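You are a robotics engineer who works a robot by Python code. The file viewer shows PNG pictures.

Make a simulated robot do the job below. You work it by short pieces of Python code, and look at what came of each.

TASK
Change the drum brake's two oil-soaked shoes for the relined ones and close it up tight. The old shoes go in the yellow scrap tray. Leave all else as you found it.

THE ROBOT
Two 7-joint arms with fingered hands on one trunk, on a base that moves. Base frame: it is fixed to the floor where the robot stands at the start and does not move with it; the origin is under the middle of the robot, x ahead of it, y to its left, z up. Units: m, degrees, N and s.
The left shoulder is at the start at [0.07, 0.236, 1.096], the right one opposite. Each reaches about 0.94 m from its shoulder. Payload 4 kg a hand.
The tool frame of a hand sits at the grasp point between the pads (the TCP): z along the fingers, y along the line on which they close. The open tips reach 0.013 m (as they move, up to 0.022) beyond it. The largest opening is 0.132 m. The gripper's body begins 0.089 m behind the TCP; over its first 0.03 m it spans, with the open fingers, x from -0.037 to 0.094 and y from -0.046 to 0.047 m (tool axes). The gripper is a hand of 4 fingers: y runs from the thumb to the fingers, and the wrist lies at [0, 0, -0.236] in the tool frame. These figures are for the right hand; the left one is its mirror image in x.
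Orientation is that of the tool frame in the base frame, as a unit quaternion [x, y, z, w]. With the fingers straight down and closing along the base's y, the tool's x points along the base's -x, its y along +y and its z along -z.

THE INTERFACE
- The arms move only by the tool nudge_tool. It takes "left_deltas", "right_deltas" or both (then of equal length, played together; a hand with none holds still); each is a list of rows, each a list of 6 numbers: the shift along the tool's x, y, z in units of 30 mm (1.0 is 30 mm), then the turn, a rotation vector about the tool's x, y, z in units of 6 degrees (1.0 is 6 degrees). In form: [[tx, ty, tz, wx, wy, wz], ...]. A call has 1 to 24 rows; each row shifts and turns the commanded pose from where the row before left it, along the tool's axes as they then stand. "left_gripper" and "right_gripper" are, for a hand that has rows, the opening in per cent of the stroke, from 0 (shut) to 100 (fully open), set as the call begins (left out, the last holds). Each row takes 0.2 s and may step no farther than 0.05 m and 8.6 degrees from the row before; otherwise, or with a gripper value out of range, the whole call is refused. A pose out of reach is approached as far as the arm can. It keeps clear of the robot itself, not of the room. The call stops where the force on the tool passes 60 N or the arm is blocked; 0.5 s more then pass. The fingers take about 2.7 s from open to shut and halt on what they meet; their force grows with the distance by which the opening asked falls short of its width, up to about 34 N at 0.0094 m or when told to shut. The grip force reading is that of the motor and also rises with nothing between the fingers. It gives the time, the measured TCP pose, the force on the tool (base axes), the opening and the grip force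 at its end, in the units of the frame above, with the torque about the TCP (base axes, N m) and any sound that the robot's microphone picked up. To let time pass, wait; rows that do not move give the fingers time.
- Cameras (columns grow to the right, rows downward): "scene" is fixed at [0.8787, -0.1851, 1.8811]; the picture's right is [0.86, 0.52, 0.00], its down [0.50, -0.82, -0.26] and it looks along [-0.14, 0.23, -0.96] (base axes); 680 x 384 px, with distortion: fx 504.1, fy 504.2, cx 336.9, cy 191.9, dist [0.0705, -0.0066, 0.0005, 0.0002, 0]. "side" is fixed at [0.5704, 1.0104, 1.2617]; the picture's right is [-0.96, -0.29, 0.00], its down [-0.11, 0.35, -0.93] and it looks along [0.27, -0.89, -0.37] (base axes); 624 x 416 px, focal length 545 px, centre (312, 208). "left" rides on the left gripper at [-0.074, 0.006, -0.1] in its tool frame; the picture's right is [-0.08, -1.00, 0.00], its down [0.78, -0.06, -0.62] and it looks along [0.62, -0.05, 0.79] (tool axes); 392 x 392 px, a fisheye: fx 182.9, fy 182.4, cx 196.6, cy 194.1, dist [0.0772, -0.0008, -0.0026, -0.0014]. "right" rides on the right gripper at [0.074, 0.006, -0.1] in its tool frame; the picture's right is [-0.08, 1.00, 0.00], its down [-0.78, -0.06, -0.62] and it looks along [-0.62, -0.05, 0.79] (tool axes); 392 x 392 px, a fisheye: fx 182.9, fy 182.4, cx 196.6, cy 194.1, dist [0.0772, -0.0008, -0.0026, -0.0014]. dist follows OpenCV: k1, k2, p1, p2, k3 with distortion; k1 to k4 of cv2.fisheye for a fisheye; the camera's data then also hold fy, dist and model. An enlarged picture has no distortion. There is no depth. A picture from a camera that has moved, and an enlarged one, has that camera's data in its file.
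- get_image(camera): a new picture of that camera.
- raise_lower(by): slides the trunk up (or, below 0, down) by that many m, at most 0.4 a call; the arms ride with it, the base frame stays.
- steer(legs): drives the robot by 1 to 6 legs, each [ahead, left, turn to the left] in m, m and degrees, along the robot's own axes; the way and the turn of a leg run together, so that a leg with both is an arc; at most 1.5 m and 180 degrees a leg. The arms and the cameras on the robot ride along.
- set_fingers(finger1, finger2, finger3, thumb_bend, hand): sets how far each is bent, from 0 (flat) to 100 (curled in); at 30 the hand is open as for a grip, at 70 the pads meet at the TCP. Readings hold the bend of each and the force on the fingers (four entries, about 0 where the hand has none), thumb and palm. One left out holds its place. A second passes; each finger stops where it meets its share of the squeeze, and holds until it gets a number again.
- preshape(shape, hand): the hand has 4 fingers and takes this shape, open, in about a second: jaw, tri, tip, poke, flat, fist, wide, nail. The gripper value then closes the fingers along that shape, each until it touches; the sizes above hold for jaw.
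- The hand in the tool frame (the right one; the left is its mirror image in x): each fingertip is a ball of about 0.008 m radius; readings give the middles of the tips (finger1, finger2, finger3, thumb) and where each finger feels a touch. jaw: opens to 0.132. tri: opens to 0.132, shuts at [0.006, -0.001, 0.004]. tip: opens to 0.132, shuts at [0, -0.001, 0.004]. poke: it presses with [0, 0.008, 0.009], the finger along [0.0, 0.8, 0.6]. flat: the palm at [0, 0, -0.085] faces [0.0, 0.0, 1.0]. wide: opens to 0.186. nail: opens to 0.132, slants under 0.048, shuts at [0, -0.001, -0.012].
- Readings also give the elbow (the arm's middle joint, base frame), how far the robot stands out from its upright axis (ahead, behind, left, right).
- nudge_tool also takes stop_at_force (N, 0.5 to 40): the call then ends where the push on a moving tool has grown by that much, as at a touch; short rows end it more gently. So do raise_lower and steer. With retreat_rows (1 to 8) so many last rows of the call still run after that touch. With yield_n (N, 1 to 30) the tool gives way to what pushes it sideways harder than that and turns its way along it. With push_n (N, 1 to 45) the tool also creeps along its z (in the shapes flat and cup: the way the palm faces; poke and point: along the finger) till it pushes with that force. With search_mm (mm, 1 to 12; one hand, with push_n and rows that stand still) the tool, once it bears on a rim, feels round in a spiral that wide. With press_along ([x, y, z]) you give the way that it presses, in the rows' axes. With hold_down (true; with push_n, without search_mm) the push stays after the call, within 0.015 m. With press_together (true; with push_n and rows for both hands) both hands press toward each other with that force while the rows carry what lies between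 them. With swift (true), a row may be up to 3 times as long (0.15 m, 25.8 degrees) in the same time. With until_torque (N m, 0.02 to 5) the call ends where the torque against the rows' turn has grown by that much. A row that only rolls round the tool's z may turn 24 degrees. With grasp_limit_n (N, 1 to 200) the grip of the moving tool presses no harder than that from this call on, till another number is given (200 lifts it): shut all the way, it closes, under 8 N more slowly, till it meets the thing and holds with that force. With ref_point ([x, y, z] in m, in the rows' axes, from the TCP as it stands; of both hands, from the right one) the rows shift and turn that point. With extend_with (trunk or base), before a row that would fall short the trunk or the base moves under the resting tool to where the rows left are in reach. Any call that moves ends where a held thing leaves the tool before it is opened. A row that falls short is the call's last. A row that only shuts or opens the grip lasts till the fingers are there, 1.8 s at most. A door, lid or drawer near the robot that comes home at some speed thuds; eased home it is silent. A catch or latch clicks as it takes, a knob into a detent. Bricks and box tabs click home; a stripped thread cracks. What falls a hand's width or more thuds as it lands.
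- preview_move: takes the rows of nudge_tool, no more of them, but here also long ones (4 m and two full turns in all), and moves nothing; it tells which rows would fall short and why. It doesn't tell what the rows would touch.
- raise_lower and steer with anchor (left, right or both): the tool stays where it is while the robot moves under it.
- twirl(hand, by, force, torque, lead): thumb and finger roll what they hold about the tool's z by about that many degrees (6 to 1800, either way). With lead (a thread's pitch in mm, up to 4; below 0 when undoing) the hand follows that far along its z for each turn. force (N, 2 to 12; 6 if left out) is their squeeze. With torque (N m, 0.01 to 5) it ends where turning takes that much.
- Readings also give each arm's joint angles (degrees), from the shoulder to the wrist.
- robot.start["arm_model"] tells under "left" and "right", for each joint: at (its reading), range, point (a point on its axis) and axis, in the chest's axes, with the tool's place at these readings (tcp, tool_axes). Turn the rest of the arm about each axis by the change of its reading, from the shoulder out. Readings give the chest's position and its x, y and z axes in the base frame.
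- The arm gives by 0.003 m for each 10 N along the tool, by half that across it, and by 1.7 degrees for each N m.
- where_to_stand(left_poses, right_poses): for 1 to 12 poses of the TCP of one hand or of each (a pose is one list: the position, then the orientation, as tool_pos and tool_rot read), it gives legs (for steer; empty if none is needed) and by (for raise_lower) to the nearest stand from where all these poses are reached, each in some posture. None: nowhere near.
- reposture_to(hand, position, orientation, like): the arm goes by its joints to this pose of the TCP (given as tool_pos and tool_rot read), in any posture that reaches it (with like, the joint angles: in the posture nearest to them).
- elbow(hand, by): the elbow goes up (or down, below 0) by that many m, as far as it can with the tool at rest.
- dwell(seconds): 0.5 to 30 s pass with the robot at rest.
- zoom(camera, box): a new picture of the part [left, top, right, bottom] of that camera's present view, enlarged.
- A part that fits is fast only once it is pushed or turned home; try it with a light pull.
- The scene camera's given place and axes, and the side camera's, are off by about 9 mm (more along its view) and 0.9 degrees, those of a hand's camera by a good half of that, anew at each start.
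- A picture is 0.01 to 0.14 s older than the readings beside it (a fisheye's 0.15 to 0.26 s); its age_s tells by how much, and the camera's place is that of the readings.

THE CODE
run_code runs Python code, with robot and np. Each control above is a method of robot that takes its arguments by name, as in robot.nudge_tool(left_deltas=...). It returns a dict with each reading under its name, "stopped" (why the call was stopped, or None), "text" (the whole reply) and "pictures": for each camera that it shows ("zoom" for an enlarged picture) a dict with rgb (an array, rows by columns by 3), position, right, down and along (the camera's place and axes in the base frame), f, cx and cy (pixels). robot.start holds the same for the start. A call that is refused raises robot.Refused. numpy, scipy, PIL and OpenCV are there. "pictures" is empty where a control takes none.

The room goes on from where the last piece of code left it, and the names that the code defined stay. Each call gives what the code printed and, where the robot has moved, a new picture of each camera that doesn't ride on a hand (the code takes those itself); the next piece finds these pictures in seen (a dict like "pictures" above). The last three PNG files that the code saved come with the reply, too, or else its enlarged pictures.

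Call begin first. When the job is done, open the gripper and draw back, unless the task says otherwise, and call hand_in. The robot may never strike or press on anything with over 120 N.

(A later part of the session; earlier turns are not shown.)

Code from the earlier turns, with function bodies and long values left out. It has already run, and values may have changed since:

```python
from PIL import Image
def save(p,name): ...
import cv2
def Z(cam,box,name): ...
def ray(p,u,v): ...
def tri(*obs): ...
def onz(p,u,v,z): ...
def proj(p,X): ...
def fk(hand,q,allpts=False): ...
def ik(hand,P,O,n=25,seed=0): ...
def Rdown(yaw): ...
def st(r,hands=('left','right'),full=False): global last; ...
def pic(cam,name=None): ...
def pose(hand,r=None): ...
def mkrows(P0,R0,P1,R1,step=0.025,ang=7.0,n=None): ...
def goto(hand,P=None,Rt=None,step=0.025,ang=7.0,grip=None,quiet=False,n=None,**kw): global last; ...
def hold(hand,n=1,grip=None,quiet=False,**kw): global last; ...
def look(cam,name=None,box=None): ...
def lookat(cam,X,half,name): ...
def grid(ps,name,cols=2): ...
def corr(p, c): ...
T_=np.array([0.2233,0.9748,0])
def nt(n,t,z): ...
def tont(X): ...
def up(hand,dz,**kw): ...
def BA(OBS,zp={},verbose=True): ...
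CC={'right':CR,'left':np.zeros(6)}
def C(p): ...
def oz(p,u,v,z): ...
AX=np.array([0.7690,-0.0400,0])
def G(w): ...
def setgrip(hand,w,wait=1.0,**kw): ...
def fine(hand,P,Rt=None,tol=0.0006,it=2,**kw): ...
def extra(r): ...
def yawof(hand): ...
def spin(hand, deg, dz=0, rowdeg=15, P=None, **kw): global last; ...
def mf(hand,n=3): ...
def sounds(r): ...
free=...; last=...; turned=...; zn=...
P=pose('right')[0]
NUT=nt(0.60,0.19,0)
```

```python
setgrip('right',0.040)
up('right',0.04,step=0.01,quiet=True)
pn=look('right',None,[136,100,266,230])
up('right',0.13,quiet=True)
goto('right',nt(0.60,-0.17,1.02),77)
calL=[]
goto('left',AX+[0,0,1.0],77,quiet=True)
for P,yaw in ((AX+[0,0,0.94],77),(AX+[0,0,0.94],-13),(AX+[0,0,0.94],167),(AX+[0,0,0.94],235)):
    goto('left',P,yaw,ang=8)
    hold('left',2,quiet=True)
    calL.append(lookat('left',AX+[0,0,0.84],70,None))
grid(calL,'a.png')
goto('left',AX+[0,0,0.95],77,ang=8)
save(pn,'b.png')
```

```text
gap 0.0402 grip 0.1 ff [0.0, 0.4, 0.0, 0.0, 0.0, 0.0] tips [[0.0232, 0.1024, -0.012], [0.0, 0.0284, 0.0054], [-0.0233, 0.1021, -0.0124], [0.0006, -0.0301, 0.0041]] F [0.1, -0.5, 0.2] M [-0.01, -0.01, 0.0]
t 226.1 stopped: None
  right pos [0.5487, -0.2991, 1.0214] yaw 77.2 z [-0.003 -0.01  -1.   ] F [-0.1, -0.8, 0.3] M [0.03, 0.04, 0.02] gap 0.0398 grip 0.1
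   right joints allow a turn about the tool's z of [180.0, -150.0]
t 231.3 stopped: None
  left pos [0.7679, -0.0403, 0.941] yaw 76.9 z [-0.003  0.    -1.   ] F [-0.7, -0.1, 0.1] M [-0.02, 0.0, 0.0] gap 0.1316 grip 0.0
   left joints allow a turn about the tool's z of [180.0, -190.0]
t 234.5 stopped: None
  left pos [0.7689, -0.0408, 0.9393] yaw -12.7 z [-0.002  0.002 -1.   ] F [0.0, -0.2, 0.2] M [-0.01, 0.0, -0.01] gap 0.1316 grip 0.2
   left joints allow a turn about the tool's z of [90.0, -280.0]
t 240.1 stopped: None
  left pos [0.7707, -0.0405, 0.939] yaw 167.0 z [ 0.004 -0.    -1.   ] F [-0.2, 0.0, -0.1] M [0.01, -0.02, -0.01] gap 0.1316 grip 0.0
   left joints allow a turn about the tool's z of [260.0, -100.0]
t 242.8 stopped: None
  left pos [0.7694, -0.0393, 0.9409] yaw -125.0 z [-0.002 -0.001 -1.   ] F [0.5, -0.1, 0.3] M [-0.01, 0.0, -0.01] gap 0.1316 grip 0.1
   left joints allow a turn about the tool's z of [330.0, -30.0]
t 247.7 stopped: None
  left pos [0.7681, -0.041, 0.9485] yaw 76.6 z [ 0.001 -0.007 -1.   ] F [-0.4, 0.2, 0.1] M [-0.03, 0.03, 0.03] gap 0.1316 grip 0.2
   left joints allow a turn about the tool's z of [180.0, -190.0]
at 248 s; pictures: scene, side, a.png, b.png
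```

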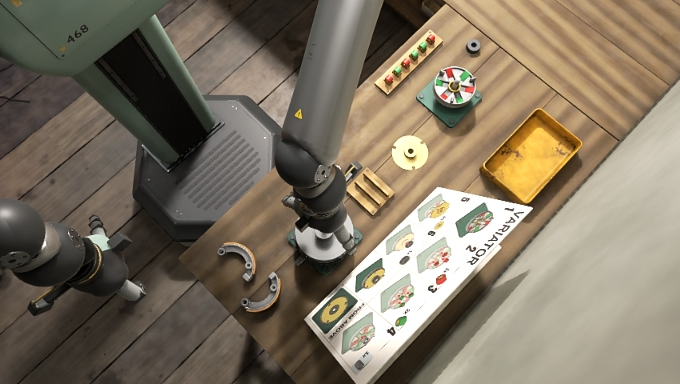

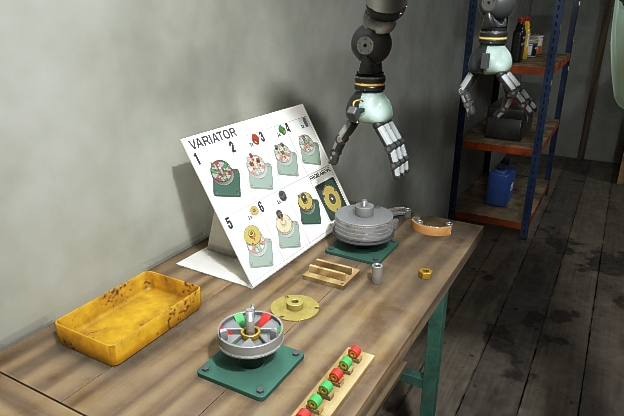

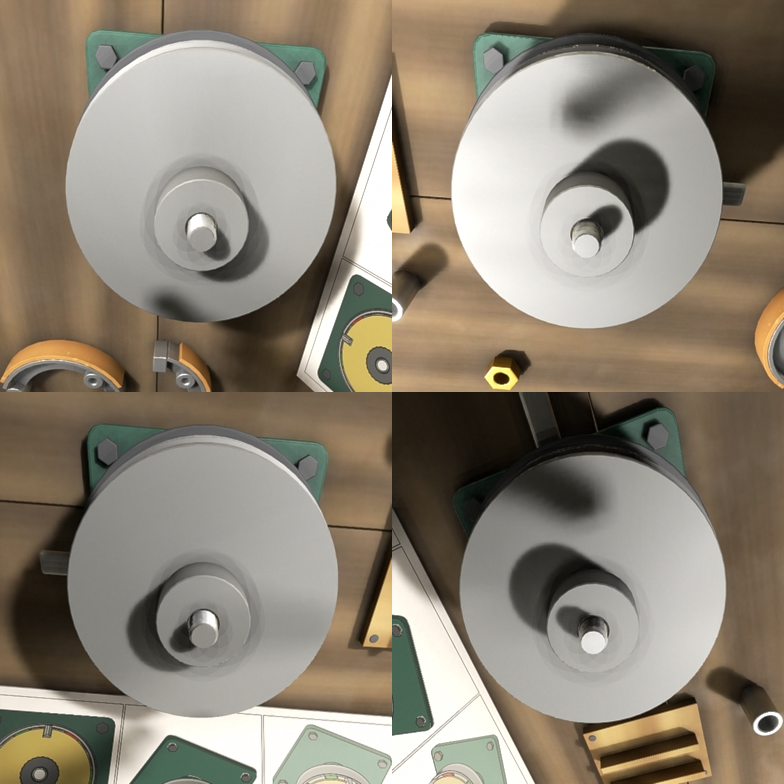

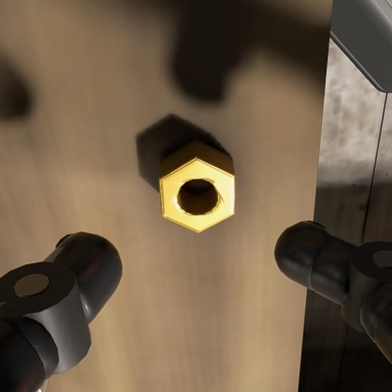

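```python
OBSL={'stud':[(calL[0],203,239),(calL[1],195,245),(calL[2],205,243),(calL[3],202,250)],
'NL':[(calL[0],106,56),(calL[2],309,74)],'FL':[(calL[0],307,71),(calL[1],101,58)],
'NR':[(calL[2],107,60),(calL[3],265,43)],'screw':[(calL[2],374,246),(calL[3],201,346)]}
CL,LML=BA(OBSL,{'stud':(0.8705,0.001),'screw':(0.769,0.002),'NR':(0.769,0.002),'NL':(0.769,0.002),'FL':(0.769,0.002)})
CC['left']=CL
print('hub',[oz(calL[0],u,v,0.859) for u,v in ((155,225),(247,225))])
print('drum',[oz(calL[0],u,v,0.84) for u,v in ((66,187),(336,187))])
print('nut',oz(pn,197,196,0.775),oz(calL[1],110,378,0.775))
st(robot.preshape(shape='tri',hand='left'),('left',),True)
setgrip('left',0.058)
look('left','a.png');
```

```text
corr [-0.002   0.0012  0.0029] [-0.2483  0.1009  0.1717] rms px 0.8408738133820093
sd [0.001  0.0013 0.0035 0.0061 0.0061 0.0073]
stud [ 0.7694 -0.038   0.8708] [0.0003 0.0003 0.0009] nt [0.7585 0.1347 0.8708]
NL [0.7294 0.0243 0.7681] [0.001  0.0011 0.0017] nt [0.7056 0.1865 0.7681]
FL [0.8323 0.0019 0.7692] [0.0011 0.001  0.0017] nt [0.8109 0.1877 0.7692]
NR [ 0.7075 -0.0783  0.7687] [0.0011 0.0009 0.0018] nt [0.7072 0.0817 0.7687]
screw [0.8324 0.0681 0.769 ] [0.0017 0.0019 0.0019] nt [0.7962 0.2523 0.769 ]
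[-1.5 -0.6 -0.  -0.9  0.4  2.2  0.9 -1.5 -1.1  0.1 -0.1  0.9 -0.5  0.2
 -0.3 -0.4  0.4  0.8  0.8 -0.5  0.7  1.1  0.7 -1.4  0.5 -0.7  0.1 -0.2
 -0.  -0.8  0.5  1.1 -0.7  0.3  0.5]
hub [array([ 0.75 , -0.034,  0.859]), array([ 0.7891, -0.04  ,  0.859 ])]
drum [array([ 0.7113, -0.0177,  0.84  ]), array([ 0.8312, -0.0363,  0.84  ])]
nut [0.6267 0.0495 0.775 ] [0.6262 0.0535 0.775 ]
t 248.6 stopped: None
  left pos [0.7678, -0.0415, 0.9485] yaw 76.9 z [ 0.001 -0.004 -1.   ] F [-1.6, 0.0, -0.4] M [0.04, 0.0, 0.01] gap 0.1317 grip 0.0
     q [110.6, 7.2, -127.1, 92.5, -54.4, 18.8, -5.5] ff [0.0, 0.0, 0.0, 0.0, 0.0, 0.0] tips [[-0.0229, 0.0741, 0.004], [0.0003, 0.0733, 0.0049], [0.0234, 0.1012, -0.0114], [-0.0005, -0.0758, 0.0031]] bend [30.0, 30.0, 3.0, 29.0]
gap 0.0582 grip 0.0 ff [0.1, 0.0, 0.0, 0.1, 0.1, 0.0] tips [[-0.0225, 0.0369, 0.0064], [0.0001, 0.037, 0.0059], [0.0234, 0.1012, -0.0114], [-0.0001, -0.0392, 0.0041]] F [-0.7, -0.8, 0.0] M [-0.02, 0.02, 0.01]
at 251 s; pictures: scene, side, a.png
```

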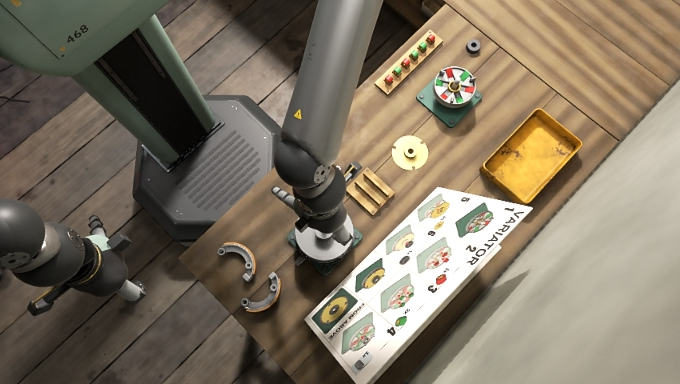

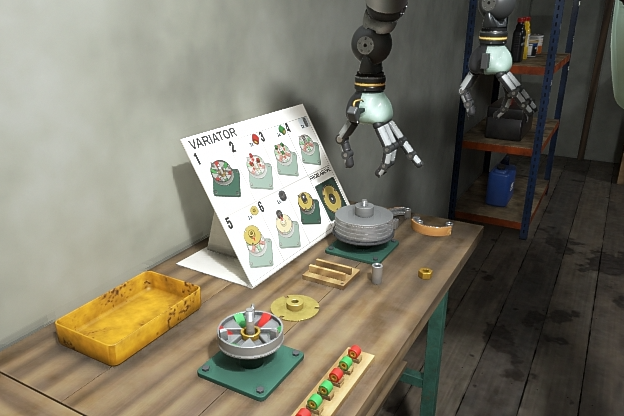

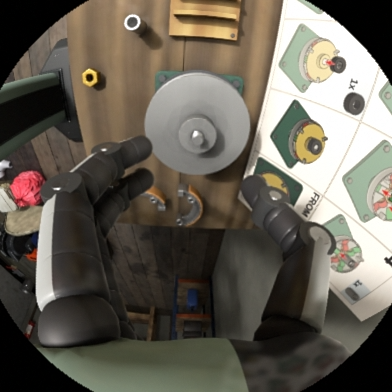

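```python
AXL=np.array([0.7694,-0.038,0])
Pg=AXL-0.006*T_
goto('left',Pg+[0,0,0.885],77,quiet=True)
fine('left',Pg+[0,0,0.875],77)
fine('left',Pg+[0,0,0.8565],77,stop_at_force=3)
print(mf('left'))
setgrip('left',0.0,grasp_limit_n=22)
print(last.get('left_touch'),mf('left'))
look('left','a.png',[126,120,266,260]);look('side','b.png',[320,160,424,250]);
```

```text
t 253.8 stopped: None
  left pos [0.7676, -0.0439, 0.8751] yaw 77.1 z [ 0.005 -0.003 -1.   ] F [0.2, 0.5, 0.5] M [-0.04, 0.0, 0.03] gap 0.0582 grip 0.0
   left joints allow a turn about the tool's z of [170.0, -190.0]
t 255.4 stopped: None
  left pos [0.7666, -0.0437, 0.8556] yaw 76.9 z [-0.003  0.008 -1.   ] F [-0.3, 0.1, 0.1] M [-0.01, -0.01, 0.01] gap 0.0582 grip 0.1
   left joints allow a turn about the tool's z of [170.0, -200.0]
[ 0.15  0.34 -0.05]
gap 0.0317 grip 16.4 ff [6.5, 7.9, 0.0, 0.0, 14.9, 0.0] tips [[-0.0235, 0.0153, 0.0041], [-0.0003, 0.0231, 0.0055], [0.023, 0.0863, 0.0003], [0.0001, -0.0281, 0.0029]] F [0.5, 0.4, -0.4] M [-0.01, 0.02, -0.03]
[[-0.0192, 0.0116, 0.0035], [-0.0002, 0.018, 0.0048], None, [-0.0011, -0.0206, 0.0034]] [ 0.89  0.31 -0.06]
at 260 s; pictures: scene, side, a.png, b.png
```

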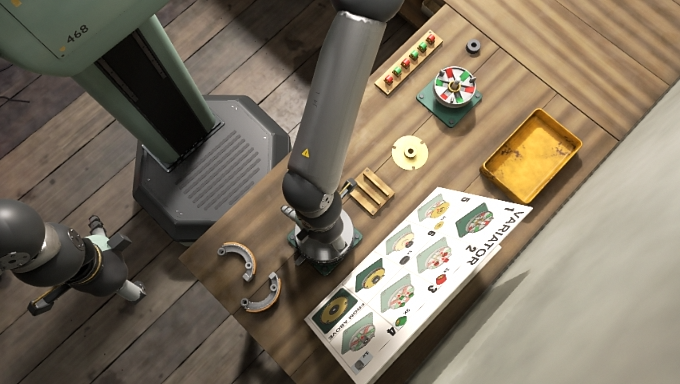

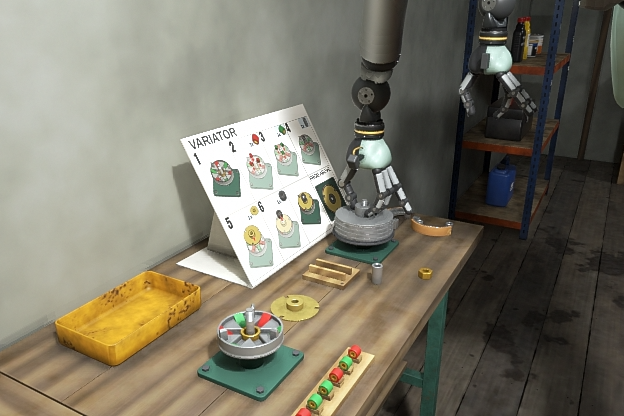

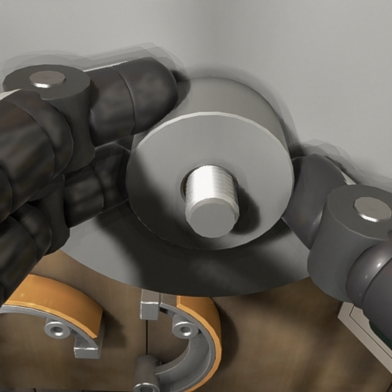

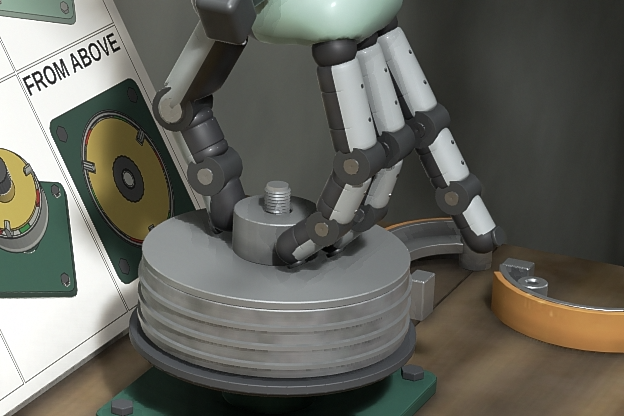

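```python
GRASP_DRUM=pose('left')
def rel(hand,d,n=1,**kw):
    # shift by d (base axes) from the commanded pose, in n rows
    global last
    Rm=pose(hand)[1]; v=Rm.inv().apply(np.array(d,float)/n)/0.03
    r=robot.nudge_tool(**{hand+'_deltas':[[float(v[0]),float(v[1]),float(v[2]),0,0,0]]*n},**kw); last=r; return r
for i in range(4):
    r=rel('left',[0,0,0.003],3,stop_at_force=10)
    print(pose('left')[0],r['stopped'],mf('left'),last['left_moment'],last.get('left_touch'),sounds(r))
    if r['stopped']: break
look('left','a.png',[126,120,266,260]);look('side','b.png',[320,160,424,250]);
```

```text
[ 0.7662 -0.0442  0.859 ] None [ 0.22  0.13 -3.59] [0.01, 0.02, 0.0] [[-0.0194, 0.0105, 0.0037], [-0.0006, 0.0178, 0.0057], None, [-0.0008, -0.0202, 0.0028]] []
[ 0.7662 -0.0432  0.8606] None [ 1.5   0.89 -3.44] [-0.02, -0.02, 0.01] [[-0.0182, 0.0122, 0.0039], [0.0003, 0.0182, 0.0047], None, [0.0001, -0.0214, 0.0035]] []
[ 0.7683 -0.0426  0.8651] None [ 0.13 -0.24 -3.84] [0.0, -0.01, -0.02] [[-0.0192, 0.0113, 0.0043], [-0.0003, 0.0177, 0.0053], None, [0.0, -0.0213, 0.0028]] []
[ 0.7674 -0.0437  0.867 ] None [-0.09  0.93 -3.8 ] [-0.02, 0.03, 0.03] [[-0.0188, 0.011, 0.004], [-0.0002, 0.0179, 0.0054], None, [0.0005, -0.0221, 0.0023]] []
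at 267 s; pictures: scene, side, a.png, b.png
```

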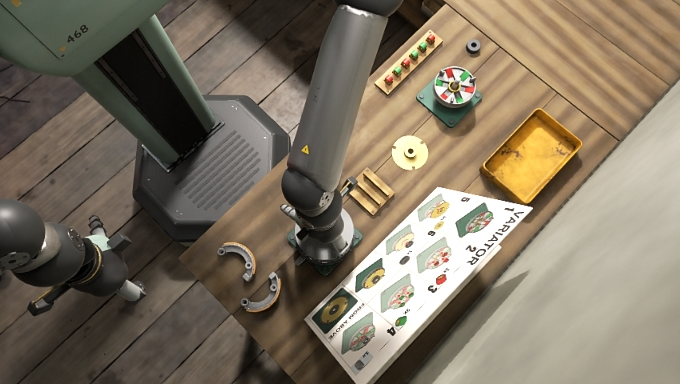

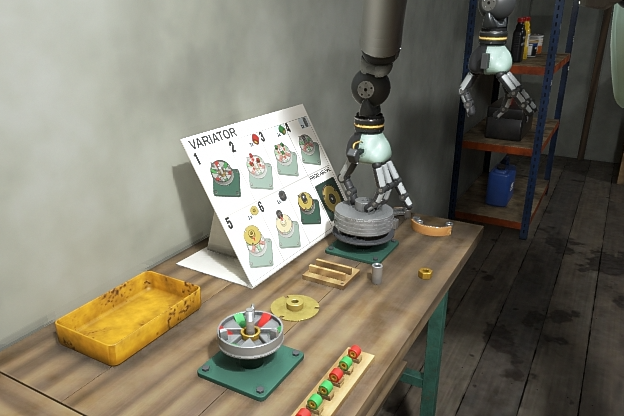

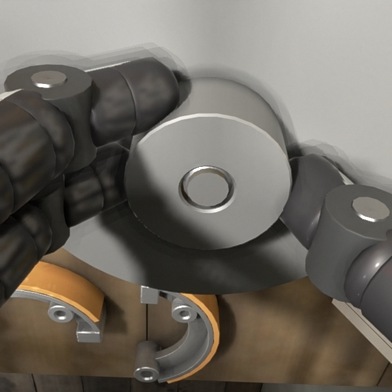

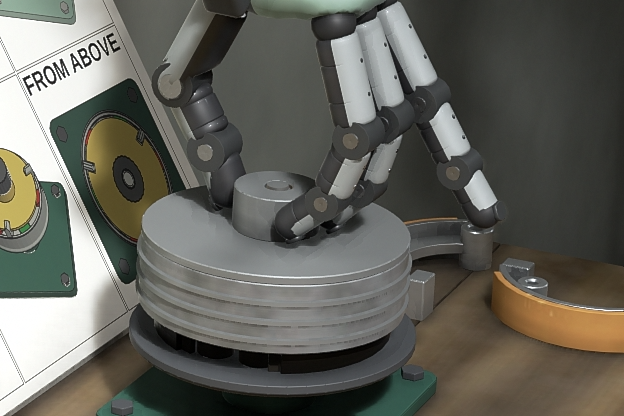

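```python
r=rel('left',[0,0,0.03],15,stop_at_force=5);print(pose('left')[0],r['stopped'],mf('left'),sounds(r))
if not r['stopped']:
    r=rel('left',[0,0,0.055],14,stop_at_force=5);print(pose('left')[0],r['stopped'],mf('left'),sounds(r))
DRUMHELD=look('left','a.png',[126,120,266,260]);look('side','b.png',[310,150,440,270]);
```

```text
[ 0.7673 -0.0453  0.8972] None [-0.06  0.18 -3.64] []
[ 0.767  -0.0447  0.9545] None [ 0.18 -0.03 -3.39] []
at 275 s; pictures: scene, side, a.png, b.png
```

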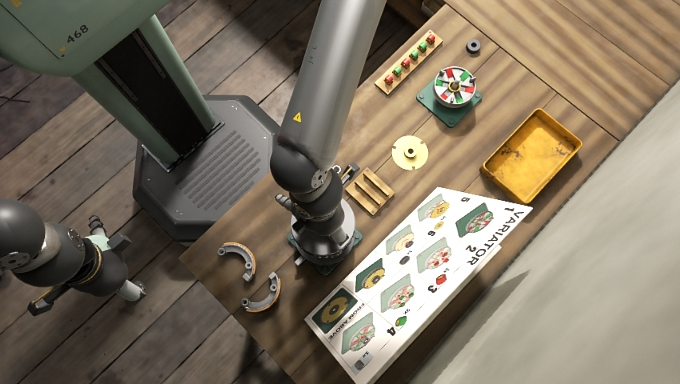

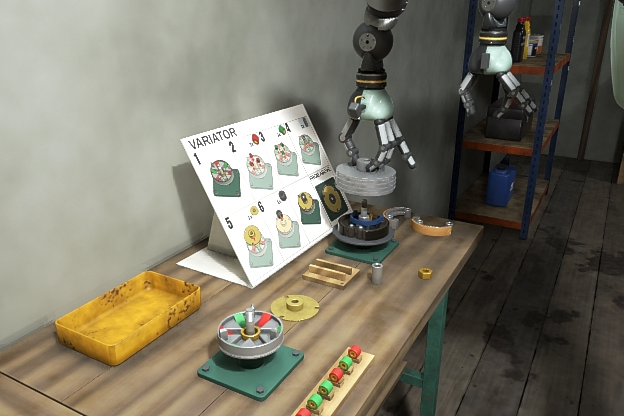

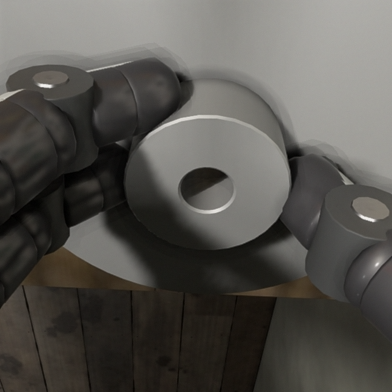

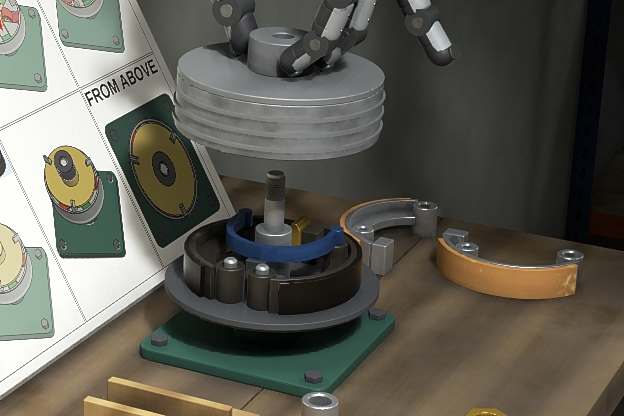

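```python
DRUM=nt(0.615,0.36,0)
goto('left',DRUM+[0,0,0.955],77,step=0.015)
goto('left',DRUM+[0,0,0.87],77,step=0.012)
look('scene','a.png',[270,60,470,220]);look('side','b.png',[260,180,520,380]);look('scene','c.png',[280,195,370,285]);
```

```text
t 279.8 stopped: None
  left pos [0.6799, 0.214, 0.9522] yaw 76.9 z [ 0.001 -0.002 -1.   ] F [-0.3, -0.6, -3.4] M [-0.01, -0.01, -0.03] gap 0.0308 grip 21.7
   left_touch [[-0.0193, 0.0103, 0.0042], [0.0001, 0.0179, 0.005], None, [0.0001, -0.0211, 0.0031]]
   left joints allow a turn about the tool's z of [150.0, -190.0]
t 281.7 stopped: None
  left pos [0.6797, 0.213, 0.8703] yaw 76.9 z [ 0.006  0.002 -1.   ] F [-0.4, 0.1, -2.4] M [0.03, 0.01, -0.03] gap 0.0308 grip 22.1
   left_touch [[-0.0182, 0.0097, 0.0039], [-0.0011, 0.0177, 0.0039], None, [0.0005, -0.0212, 0.0025]]
   left joints allow a turn about the tool's z of [150.0, -190.0]
at 282 s; pictures: scene, side, a.png, b.png, c.png
```

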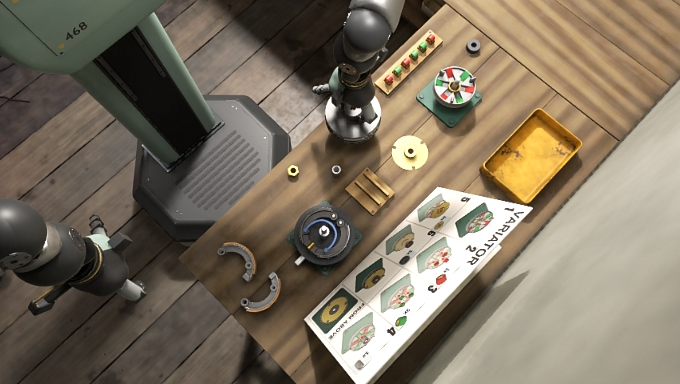

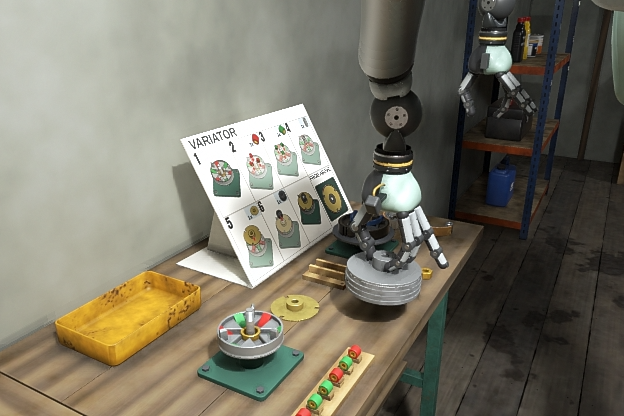

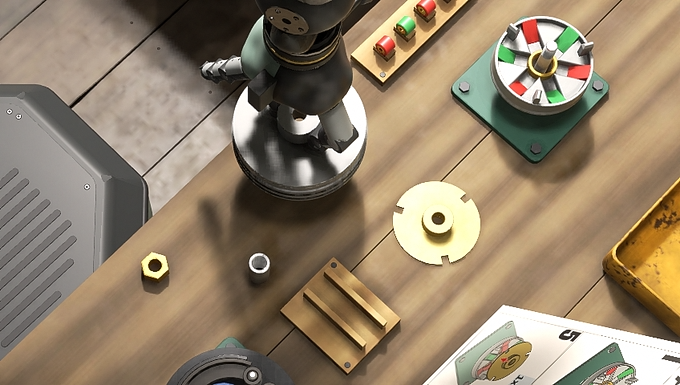

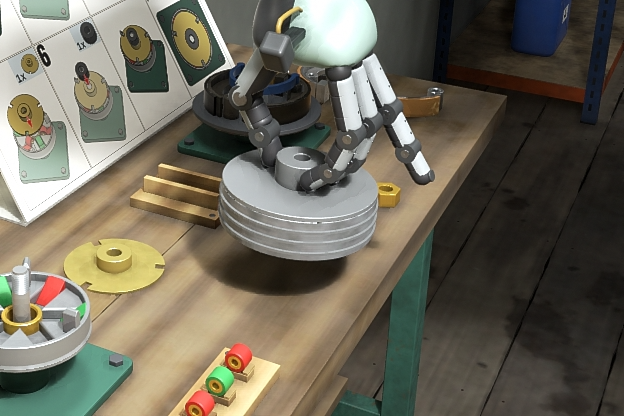

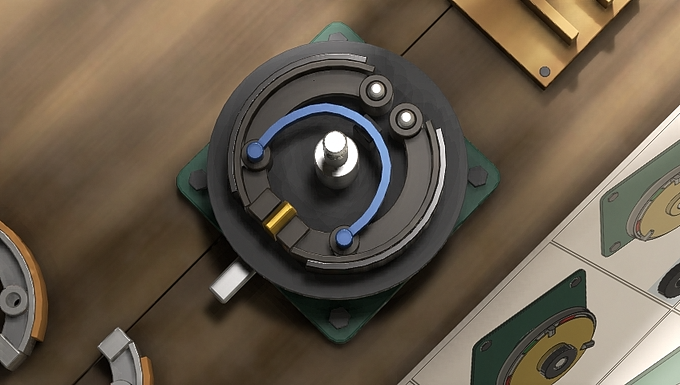

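```python
DRUM=nt(0.625,0.36,0)
goto('left',DRUM+[0,0,0.825],77,step=0.012,stop_at_force=6)
r=up('left',-0.025,step=0.001,stop_at_force=3.5)
print(mf('left'))
DRUMSET=pose('left')
setgrip('left',0.058)
up('left',0.04,step=0.01,quiet=True)
pd=lookat('left',DRUM+[0,0,0.81],80,'a.png')
goto('left',nt(0.62,0.36,1.02),77)
goto('right',AX+[0,0,0.95],77)
ins=[]
for P,yaw in ((AX+[0,0,0.91]+0.05*T_,77),(AX+[0,0,0.91],-13),(AX+[0,0,0.91],167),(AX+[0,0,0.91],235)):
    goto('right',P,yaw,ang=8,quiet=True)
    hold('right',2,quiet=True)
    ins.append(lookat('right',AX+[0,0,0.82],65,None))
grid(ins,'b.png')
goto('right',AX+[0,0,0.95],77,ang=8)
look('side','c.png',[325,185,415,260]);
```

```text
t 283.9 stopped: None
  left pos [0.6901, 0.2127, 0.8263] yaw 76.9 z [ 0.004  0.001 -1.   ] F [-0.1, 0.6, -2.2] M [-0.02, 0.01, 0.01] gap 0.0308 grip 22.6
   left_touch [[-0.019, 0.0106, 0.0033], [0.0006, 0.0178, 0.0043], None, [-0.0004, -0.0213, 0.0033]]
   left joints allow a turn about the tool's z of [150.0, -200.0]
t 287.6 stopped: stopped in row 16 (left hand): the force on the tool changed by as much as was asked; the commanded pose now lies on the row's line, as far along as the tool got
  left pos [0.6905, 0.2119, 0.8148] yaw 77.0 z [-0.007 -0.001 -1.   ] F [0.7, 0.2, -2.5] M [0.0, 0.11, 0.01] gap 0.0307 grip 21.7
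   left_touch [[-0.019, 0.0099, 0.0042], [0.0003, 0.0186, 0.0042], None, [0.0001, -0.0211, 0.0031]]
   left joints allow a turn about the tool's z of [150.0, -200.0]
   stopped in row 16 (left hand) the force on the tool changed by as much as was asked; the commanded pose now lies on the row's line, as far along as the tool got
[ 0.19  0.22 -2.41]
gap 0.0574 grip 0.0 ff [0.0, 0.1, 0.0, 0.1, 0.0, 0.1] tips [[-0.0227, 0.0375, 0.0055], [-0.0007, 0.0354, 0.0048], [0.023, 0.1003, -0.0096], [0.0009, -0.0389, 0.0048]] F [-0.2, -0.3, -0.2] M [0.0, 0.05, 0.0]
t 294.2 stopped: None
  left pos [0.6847, 0.2119, 1.0183] yaw 76.9 z [ 0.003  0.002 -1.   ] F [0.1, -0.1, 0.1] M [-0.02, -0.01, 0.01] gap 0.0573 grip 0.0
   left joints allow a turn about the tool's z of [160.0, -180.0]
t 297.6 stopped: None
  right pos [0.7711, -0.0387, 0.9507] yaw 77.2 z [ 0.001 -0.004 -1.   ] F [0.3, -0.5, -0.2] M [0.01, 0.04, -0.02] gap 0.0398 grip 0.0
   right joints allow a turn about the tool's z of [190.0, -180.0]
t 315.7 stopped: None
  right pos [0.7675, -0.0398, 0.9506] yaw 76.8 z [ 0.004 -0.002 -1.   ] F [-1.6, -0.3, 0.8] M [0.03, 0.0, 0.01] gap 0.0398 grip 0.0
   right joints allow a turn about the tool's z of [190.0, -180.0]
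at 316 s; pictures: scene, side, a.png, b.png, c.png
```

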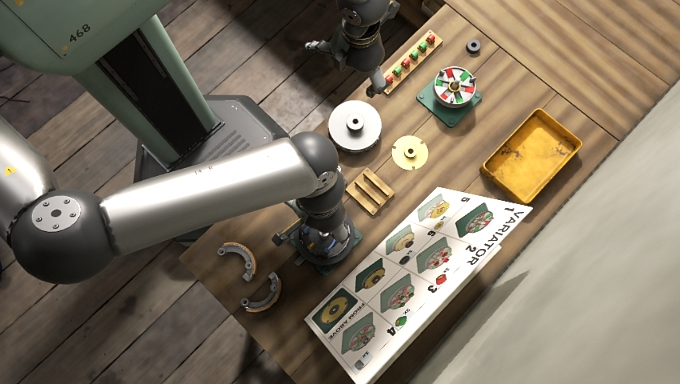

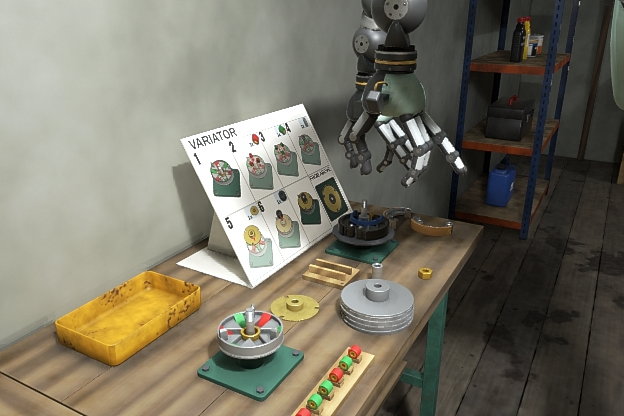

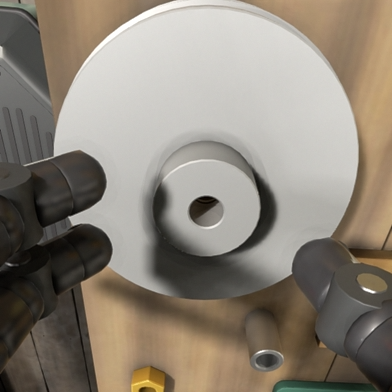

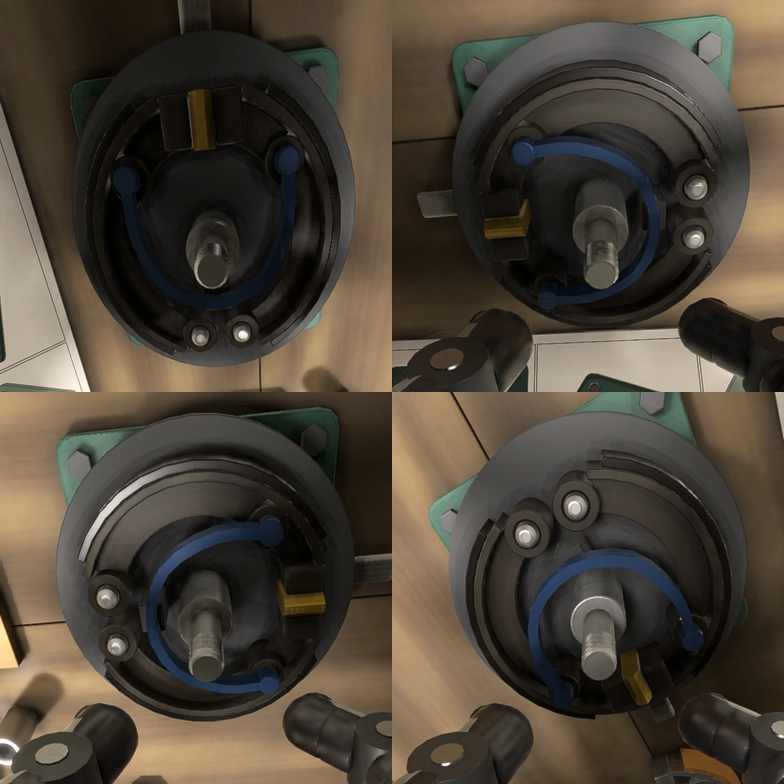

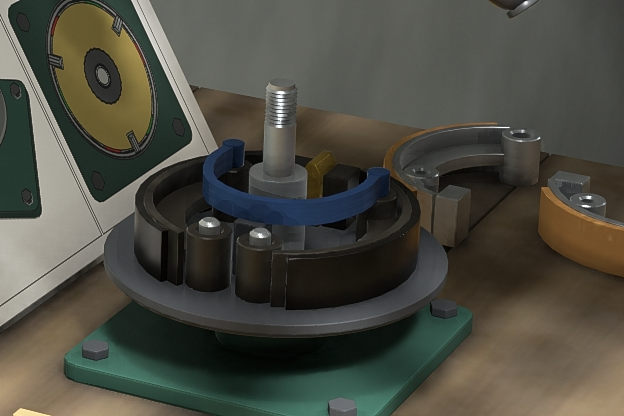

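```python
O2={'pinF':[(0,200,337),(1,304,240),(2,106,206),(3,182,116)],'pinN':[(0,243,333),(1,307,188),(2,115,254),(3,133,144)],
'headF':[(0,126,180),(1,155,298),(2,271,139),(3,301,248)],'headN':[(0,288,160),(1,132,153),(2,268,291),(3,171,305)],
'stud':[(0,211,272),(1,210,276),(2,206,275),(3,206,274)]}
PT={}
for k,o in O2.items():
    X,e=tri(*[(C(ins[i]),u,v) for i,u,v in o]);PT[k]=X;print(k,X,'nt',tont(X),'rel',tont(X-AX),e)
def br(p,g=0.55,s=2):
    a=(255*(p['rgb']/255.)**g).astype(np.uint8)
    return cv2.resize(a,None,fx=s,fy=s,interpolation=cv2.INTER_CUBIC)
Image.fromarray(br(ins[1])).save('a.png');Image.fromarray(br(ins[3])).save('b.png')
sd1=look('side',None,[335,192,395,240]);Image.fromarray(br(sd1,0.65,1.5)).save('c.png')
```

```text
pinF [ 0.7875 -0.0026  0.8236] nt [0.7683 0.1733 0.8236] rel [0.0097 0.0405 0.8236] [0.0004, 0.0004, 0.0005, 0.0004]
pinN [0.7667 0.0021 0.8231] nt [0.7469 0.1733 0.8231] rel [-0.0117  0.0406  0.8231] [0.0004, 0.0004, 0.0008, 0.0001]
headF [ 0.7937 -0.0715  0.8279] nt [0.7896 0.1075 0.8279] rel [ 0.0311 -0.0252  0.8279] [0.0007, 0.0005, 0.0004, 0.0]
headN [ 0.7329 -0.0577  0.8291] nt [0.7273 0.1074 0.8291] rel [-0.0312 -0.0253  0.8291] [0.0001, 0.0003, 0.0004, 0.0005]
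stud [ 0.7689 -0.0388  0.8686] nt [0.7582 0.1339 0.8686] rel [-0.0004  0.0012  0.8686] [0.0, 0.0003, 0.0001, 0.0004]
at 316 s; pictures: a.png, b.png, c.png
```

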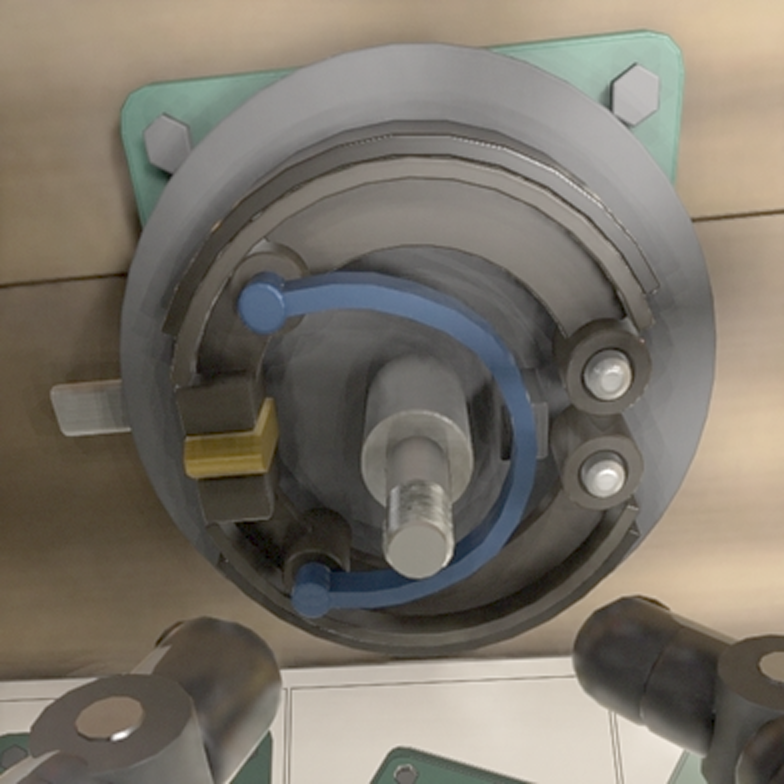

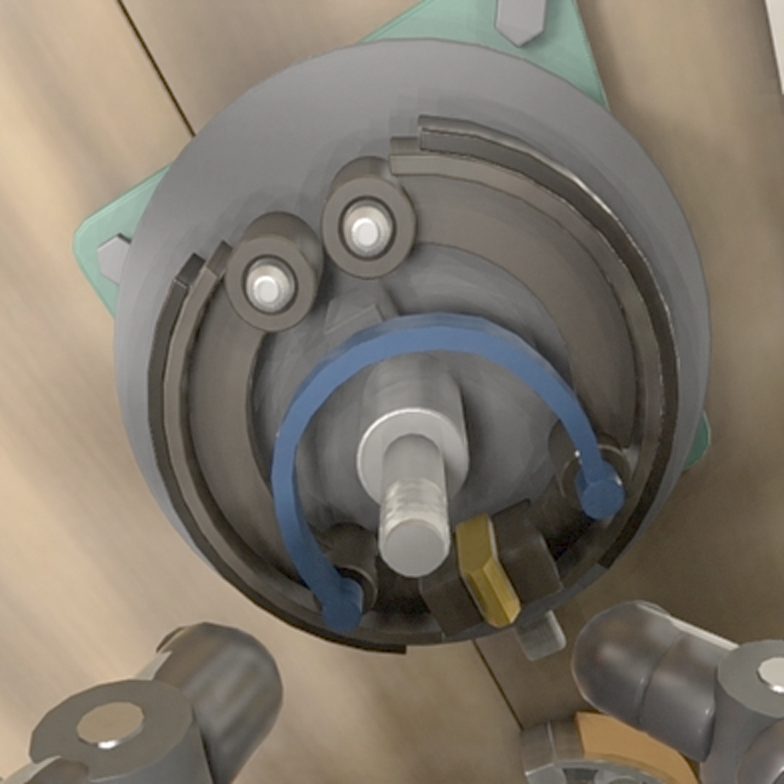

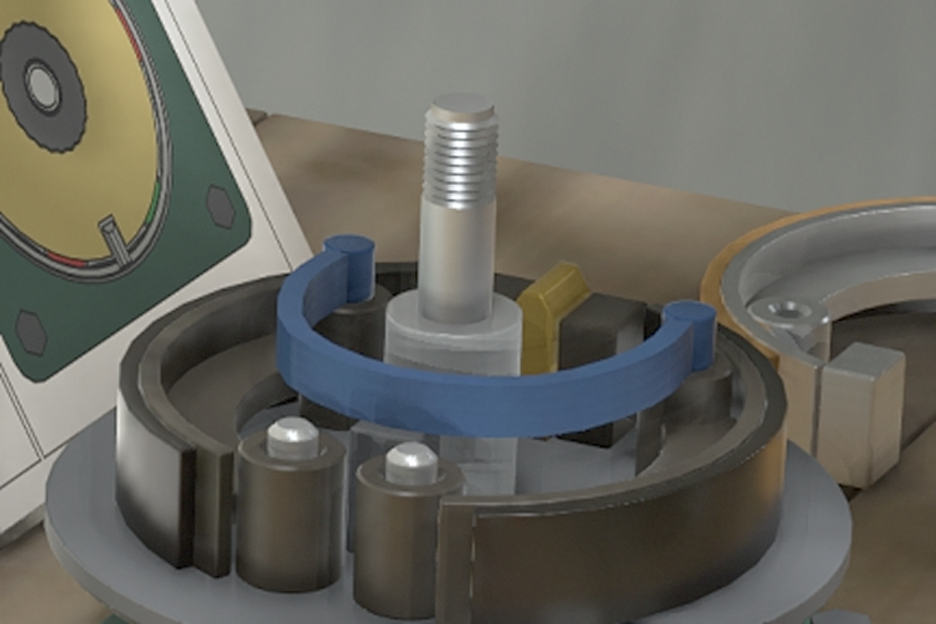

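```python
goto('left',nt(0.60,0.46,1.04),77,quiet=True)
rk=[];sh=[]
for P,yaw in ((nt(0.755,0.31,0.88),77),(nt(0.76,0.285,0.88),-13)):
    goto('right',P+[0,0,0.07],yaw,ang=8,quiet=True)
    goto('right',P,yaw,ang=8)
    hold('right',2,quiet=True)
    rk.append(lookat('right',nt(0.76,0.285,0.775),55,None))
    up('right',0.07,quiet=True)
grid([br(p,0.8,1.5) for p in rk],'a.png')
S1=np.array([0.625,-0.175,0.775]);S2=np.array([0.72,-0.21,0.775])
goto('right',S1+[0,0,0.18],-13,quiet=True)
sh1=[];sh2=[]
for yaw in (-13,77,167):
    for Sx,L in ((S1,sh1),(S2,sh2)):
        goto('right',Sx+[0,0,0.115],yaw,ang=8,quiet=True); hold('right',2,quiet=True)
        L.append(lookat('right',Sx,55,None))
grid(sh1+sh2,'b.png',3)
up('right',0.06)
```

```text
t 320.3 stopped: None
  right pos [0.7958, 0.0978, 0.9459] yaw 77.2 z [ 0.001  0.008 -1.   ] F [-0.2, 0.1, -0.3] M [0.0, 0.0, -0.03] gap 0.0398 grip 0.2
   right hand out of reach, approached as far as the arm can row 1 (row 1: joint 2 at its end (1 is at the shoulder); short by 0.016 m and 0.0 degrees)
   right joints allow a turn about the tool's z of [190.0, -160.0]
t 324.7 stopped: None
  right pos [0.7986, 0.0997, 0.9625] yaw 25.2 z [ 0.012  0.011 -1.   ] F [0.4, -0.6, -0.1] M [0.03, -0.02, 0.01] gap 0.0398 grip 0.1
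   right hand out of reach, approached as far as the arm can row 2 (row 2: joint 2, 5 at its end (1 is at the shoulder); short by 0.009 m and 4.0 degrees)
   right joints allow a turn about the tool's z of [140.0, -210.0]
t 346.5 stopped: None
  right pos [0.7208, -0.2096, 0.9509] yaw 166.8 z [ 0.004  0.002 -1.   ] F [0.1, -0.6, 0.3] M [-0.01, 0.01, 0.03] gap 0.0398 grip 0.0
   right joints allow a turn about the tool's z of [280.0, -70.0]
at 347 s; pictures: scene, side, a.png, b.png
```

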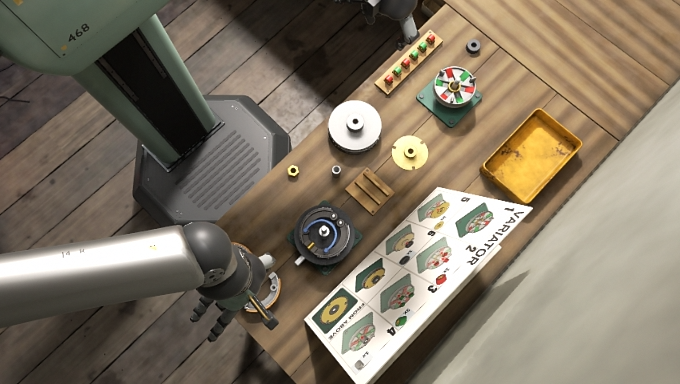

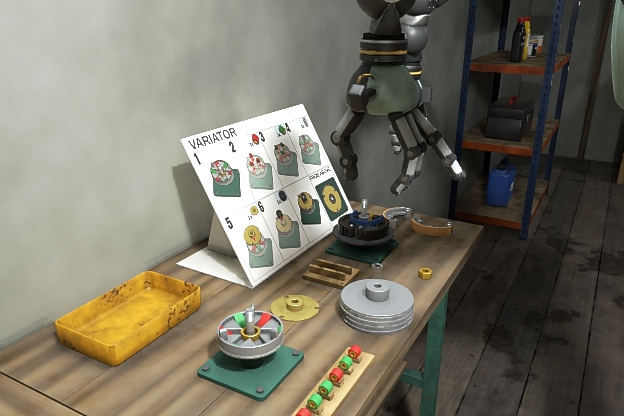

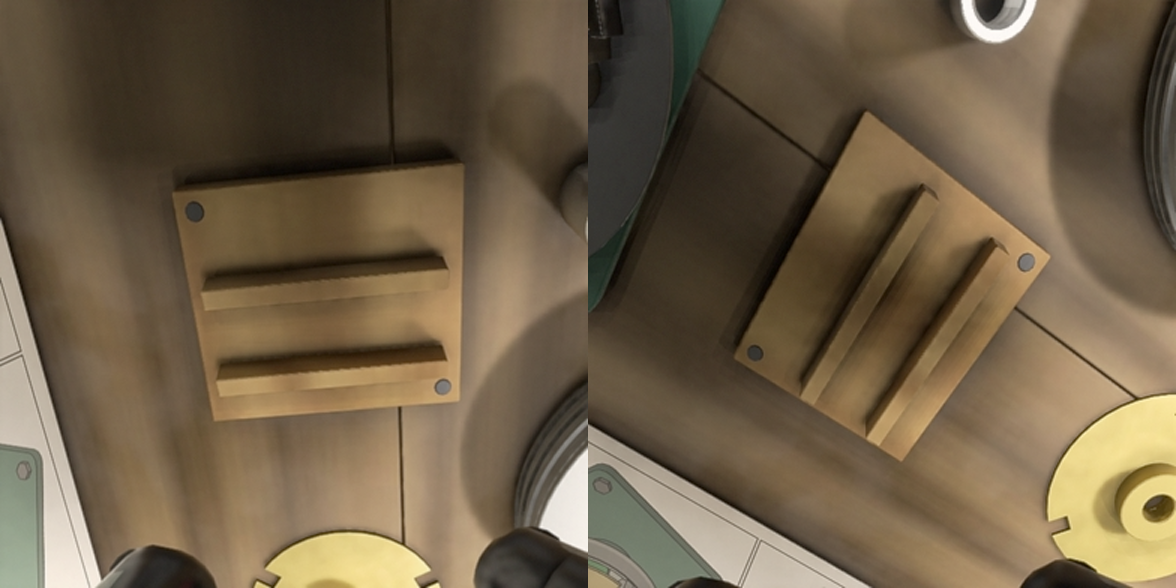

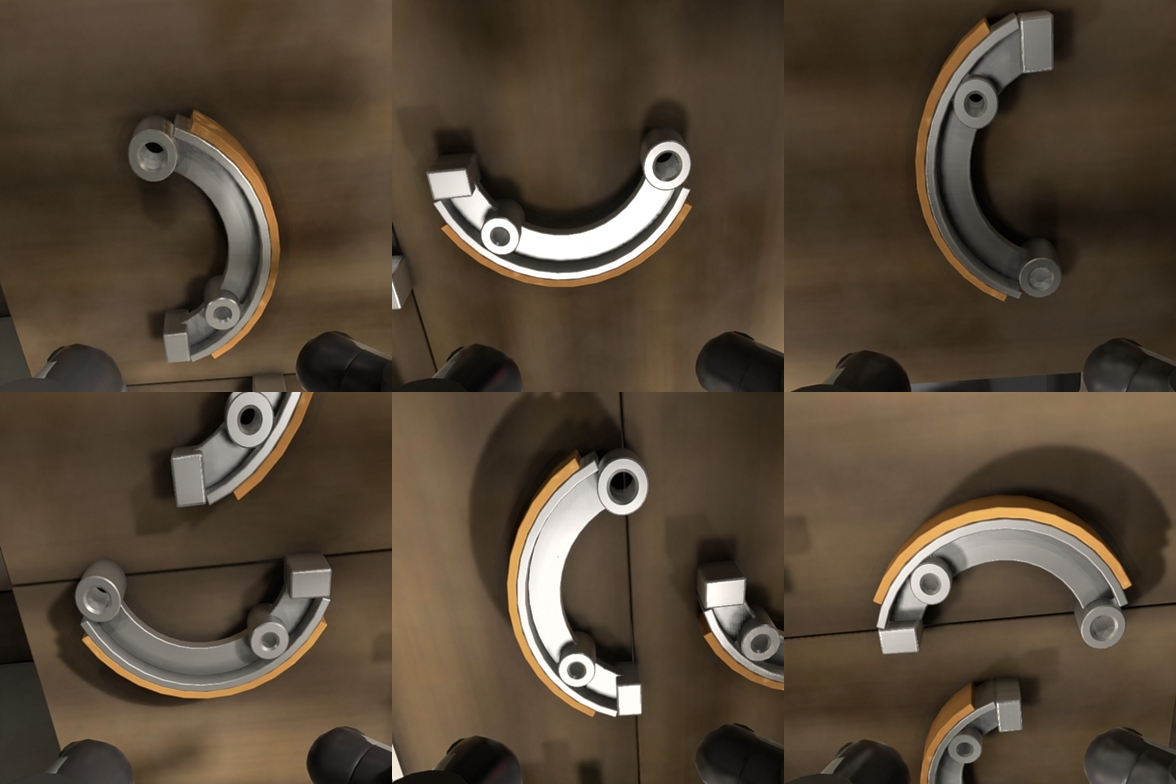

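```python
O3={'S1piv':[(sh1[0],153,158),(sh1[1],275,165),(sh1[2],257,278)],'S1eye':[(sh1[0],222,314),(sh1[1],108,236),(sh1[2],191,103)],'S1heel':[(sh1[0],177,347),(sh1[1],58,184),(sh1[2],254,46)],
'S2piv':[(sh2[0],98,207),(sh2[1],231,95),(sh2[2],319,235)],'S2eye':[(sh2[0],269,247),(sh2[1],185,277),(sh2[2],146,191)],'S2heel':[(sh2[0],311,191),(sh2[1],237,307),(sh2[2],115,249)],
'rib1F':[(rk[0],204.5/1.5,301/1.5),(rk[1],(807-588)/1.5,399/1.5)],'rib1N':[(rk[0],448/1.5,278/1.5),(rk[1],(932-588)/1.5,191/1.5)],
'rib2F':[(rk[0],218.5/1.5,387.5/1.5),(rk[1],(872.5-588)/1.5,442/1.5)],'rib2N':[(rk[0],445.5/1.5,367.5/1.5),(rk[1],(1003-588)/1.5,250.5/1.5)],
'scr1':[(rk[0],195/1.5,211/1.5),(rk[1],(755-588)/1.5,353/1.5)],'scr2':[(rk[0],443/1.5,387/1.5),(rk[1],(1027-588)/1.5,262/1.5)]}
for k,o in O3.items():
    X,e=tri(*[(C(p),u,v) for p,u,v in o]);PT[k]=X;print(k,X,'nt',tont(X),e)
for s in('S1','S2'):
    print(s,np.linalg.norm((PT[s+'piv']-PT[s+'eye'])[:2]),np.linalg.norm((PT[s+'piv']-PT[s+'heel'])[:2]))
print('installed',np.linalg.norm((PT['pinF']-PT['headF'])[:2]),np.linalg.norm((PT['pinN']-PT['headN'])[:2]))
for p in (sh1[1],):
    for nm,(u,v) in dict(linout=(175,286),linin=(175,279),rimin=(175,271),pivL=(253,165),pivR=(298,165),holeL=(262,165),holeR=(288,165),eyeL=(90,236),eyeR=(126,236),ehL=(98,236),ehR=(118,236)).items(): print(nm,oz(p,u,v,0.78))
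look('side','a.png',[385,195,465,250]);look('side','b.png',[290,245,370,300]);
```

```text
S1piv [ 0.5972 -0.1875  0.7811] nt [ 0.624  -0.0494  0.7811] [0.0008, 0.0006, 0.0003]
S1eye [ 0.6648 -0.1808  0.7799] nt [ 0.6884 -0.0278  0.7799] [0.0002, 0.0005, 0.0003]
S1heel [ 0.6745 -0.2044  0.7802] nt [ 0.7032 -0.0487  0.7802] [0.0005, 0.0003, 0.0005]
S2piv [ 0.7013 -0.2487  0.7795] nt [ 0.7391 -0.0858  0.7795] [0.0007, 0.0012, 0.0006]
S2eye [ 0.7368 -0.1906  0.7787] nt [ 0.7608 -0.0213  0.7787] [0.0006, 0.0011, 0.0007]
S2heel [ 0.72   -0.1711  0.7794] nt [ 0.74   -0.006   0.7794] [0.0006, 0.001, 0.0005]
rib1F [0.8344 0.0871 0.7858] nt [0.7939 0.2713 0.7858] [0.0006, 0.0006]
rib1N [0.761  0.103  0.7831] nt [0.7189 0.2703 0.7831] [0.0001, 0.0001]
rib2F [0.8406 0.1142 0.7864] nt [0.7939 0.299  0.7864] [0.0009, 0.0009]
rib2N [0.7677 0.1302 0.7837] nt [0.7192 0.2984 0.7837] [0.0005, 0.0005]
scr1 [0.8304 0.0654 0.7721] nt [0.7948 0.2492 0.7721] [0.0008, 0.0008]
scr2 [0.7697 0.1418 0.7719] nt [0.7186 0.3101 0.7719] [0.0007, 0.0007]
S1 0.06799629968059043 0.07920026099891667
S2 0.06806287342030805 0.07981454108212463
installed 0.06911669395829416 0.06868721287794596
linout [ 0.6462 -0.1528  0.78  ]
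linin [ 0.6452 -0.1558  0.78  ]
rimin [ 0.6441 -0.1591  0.78  ]
pivL [ 0.6041 -0.1897  0.78  ]
pivR [ 0.5887 -0.1849  0.78  ]
holeL [ 0.601  -0.1888  0.78  ]
holeR [ 0.5921 -0.186   0.78  ]
eyeL [ 0.6711 -0.1827  0.78  ]
eyeR [ 0.6577 -0.1786  0.78  ]
ehL [ 0.6681 -0.1818  0.78  ]
ehR [ 0.6606 -0.1795  0.78  ]
at 347 s; pictures: a.png, b.png
```

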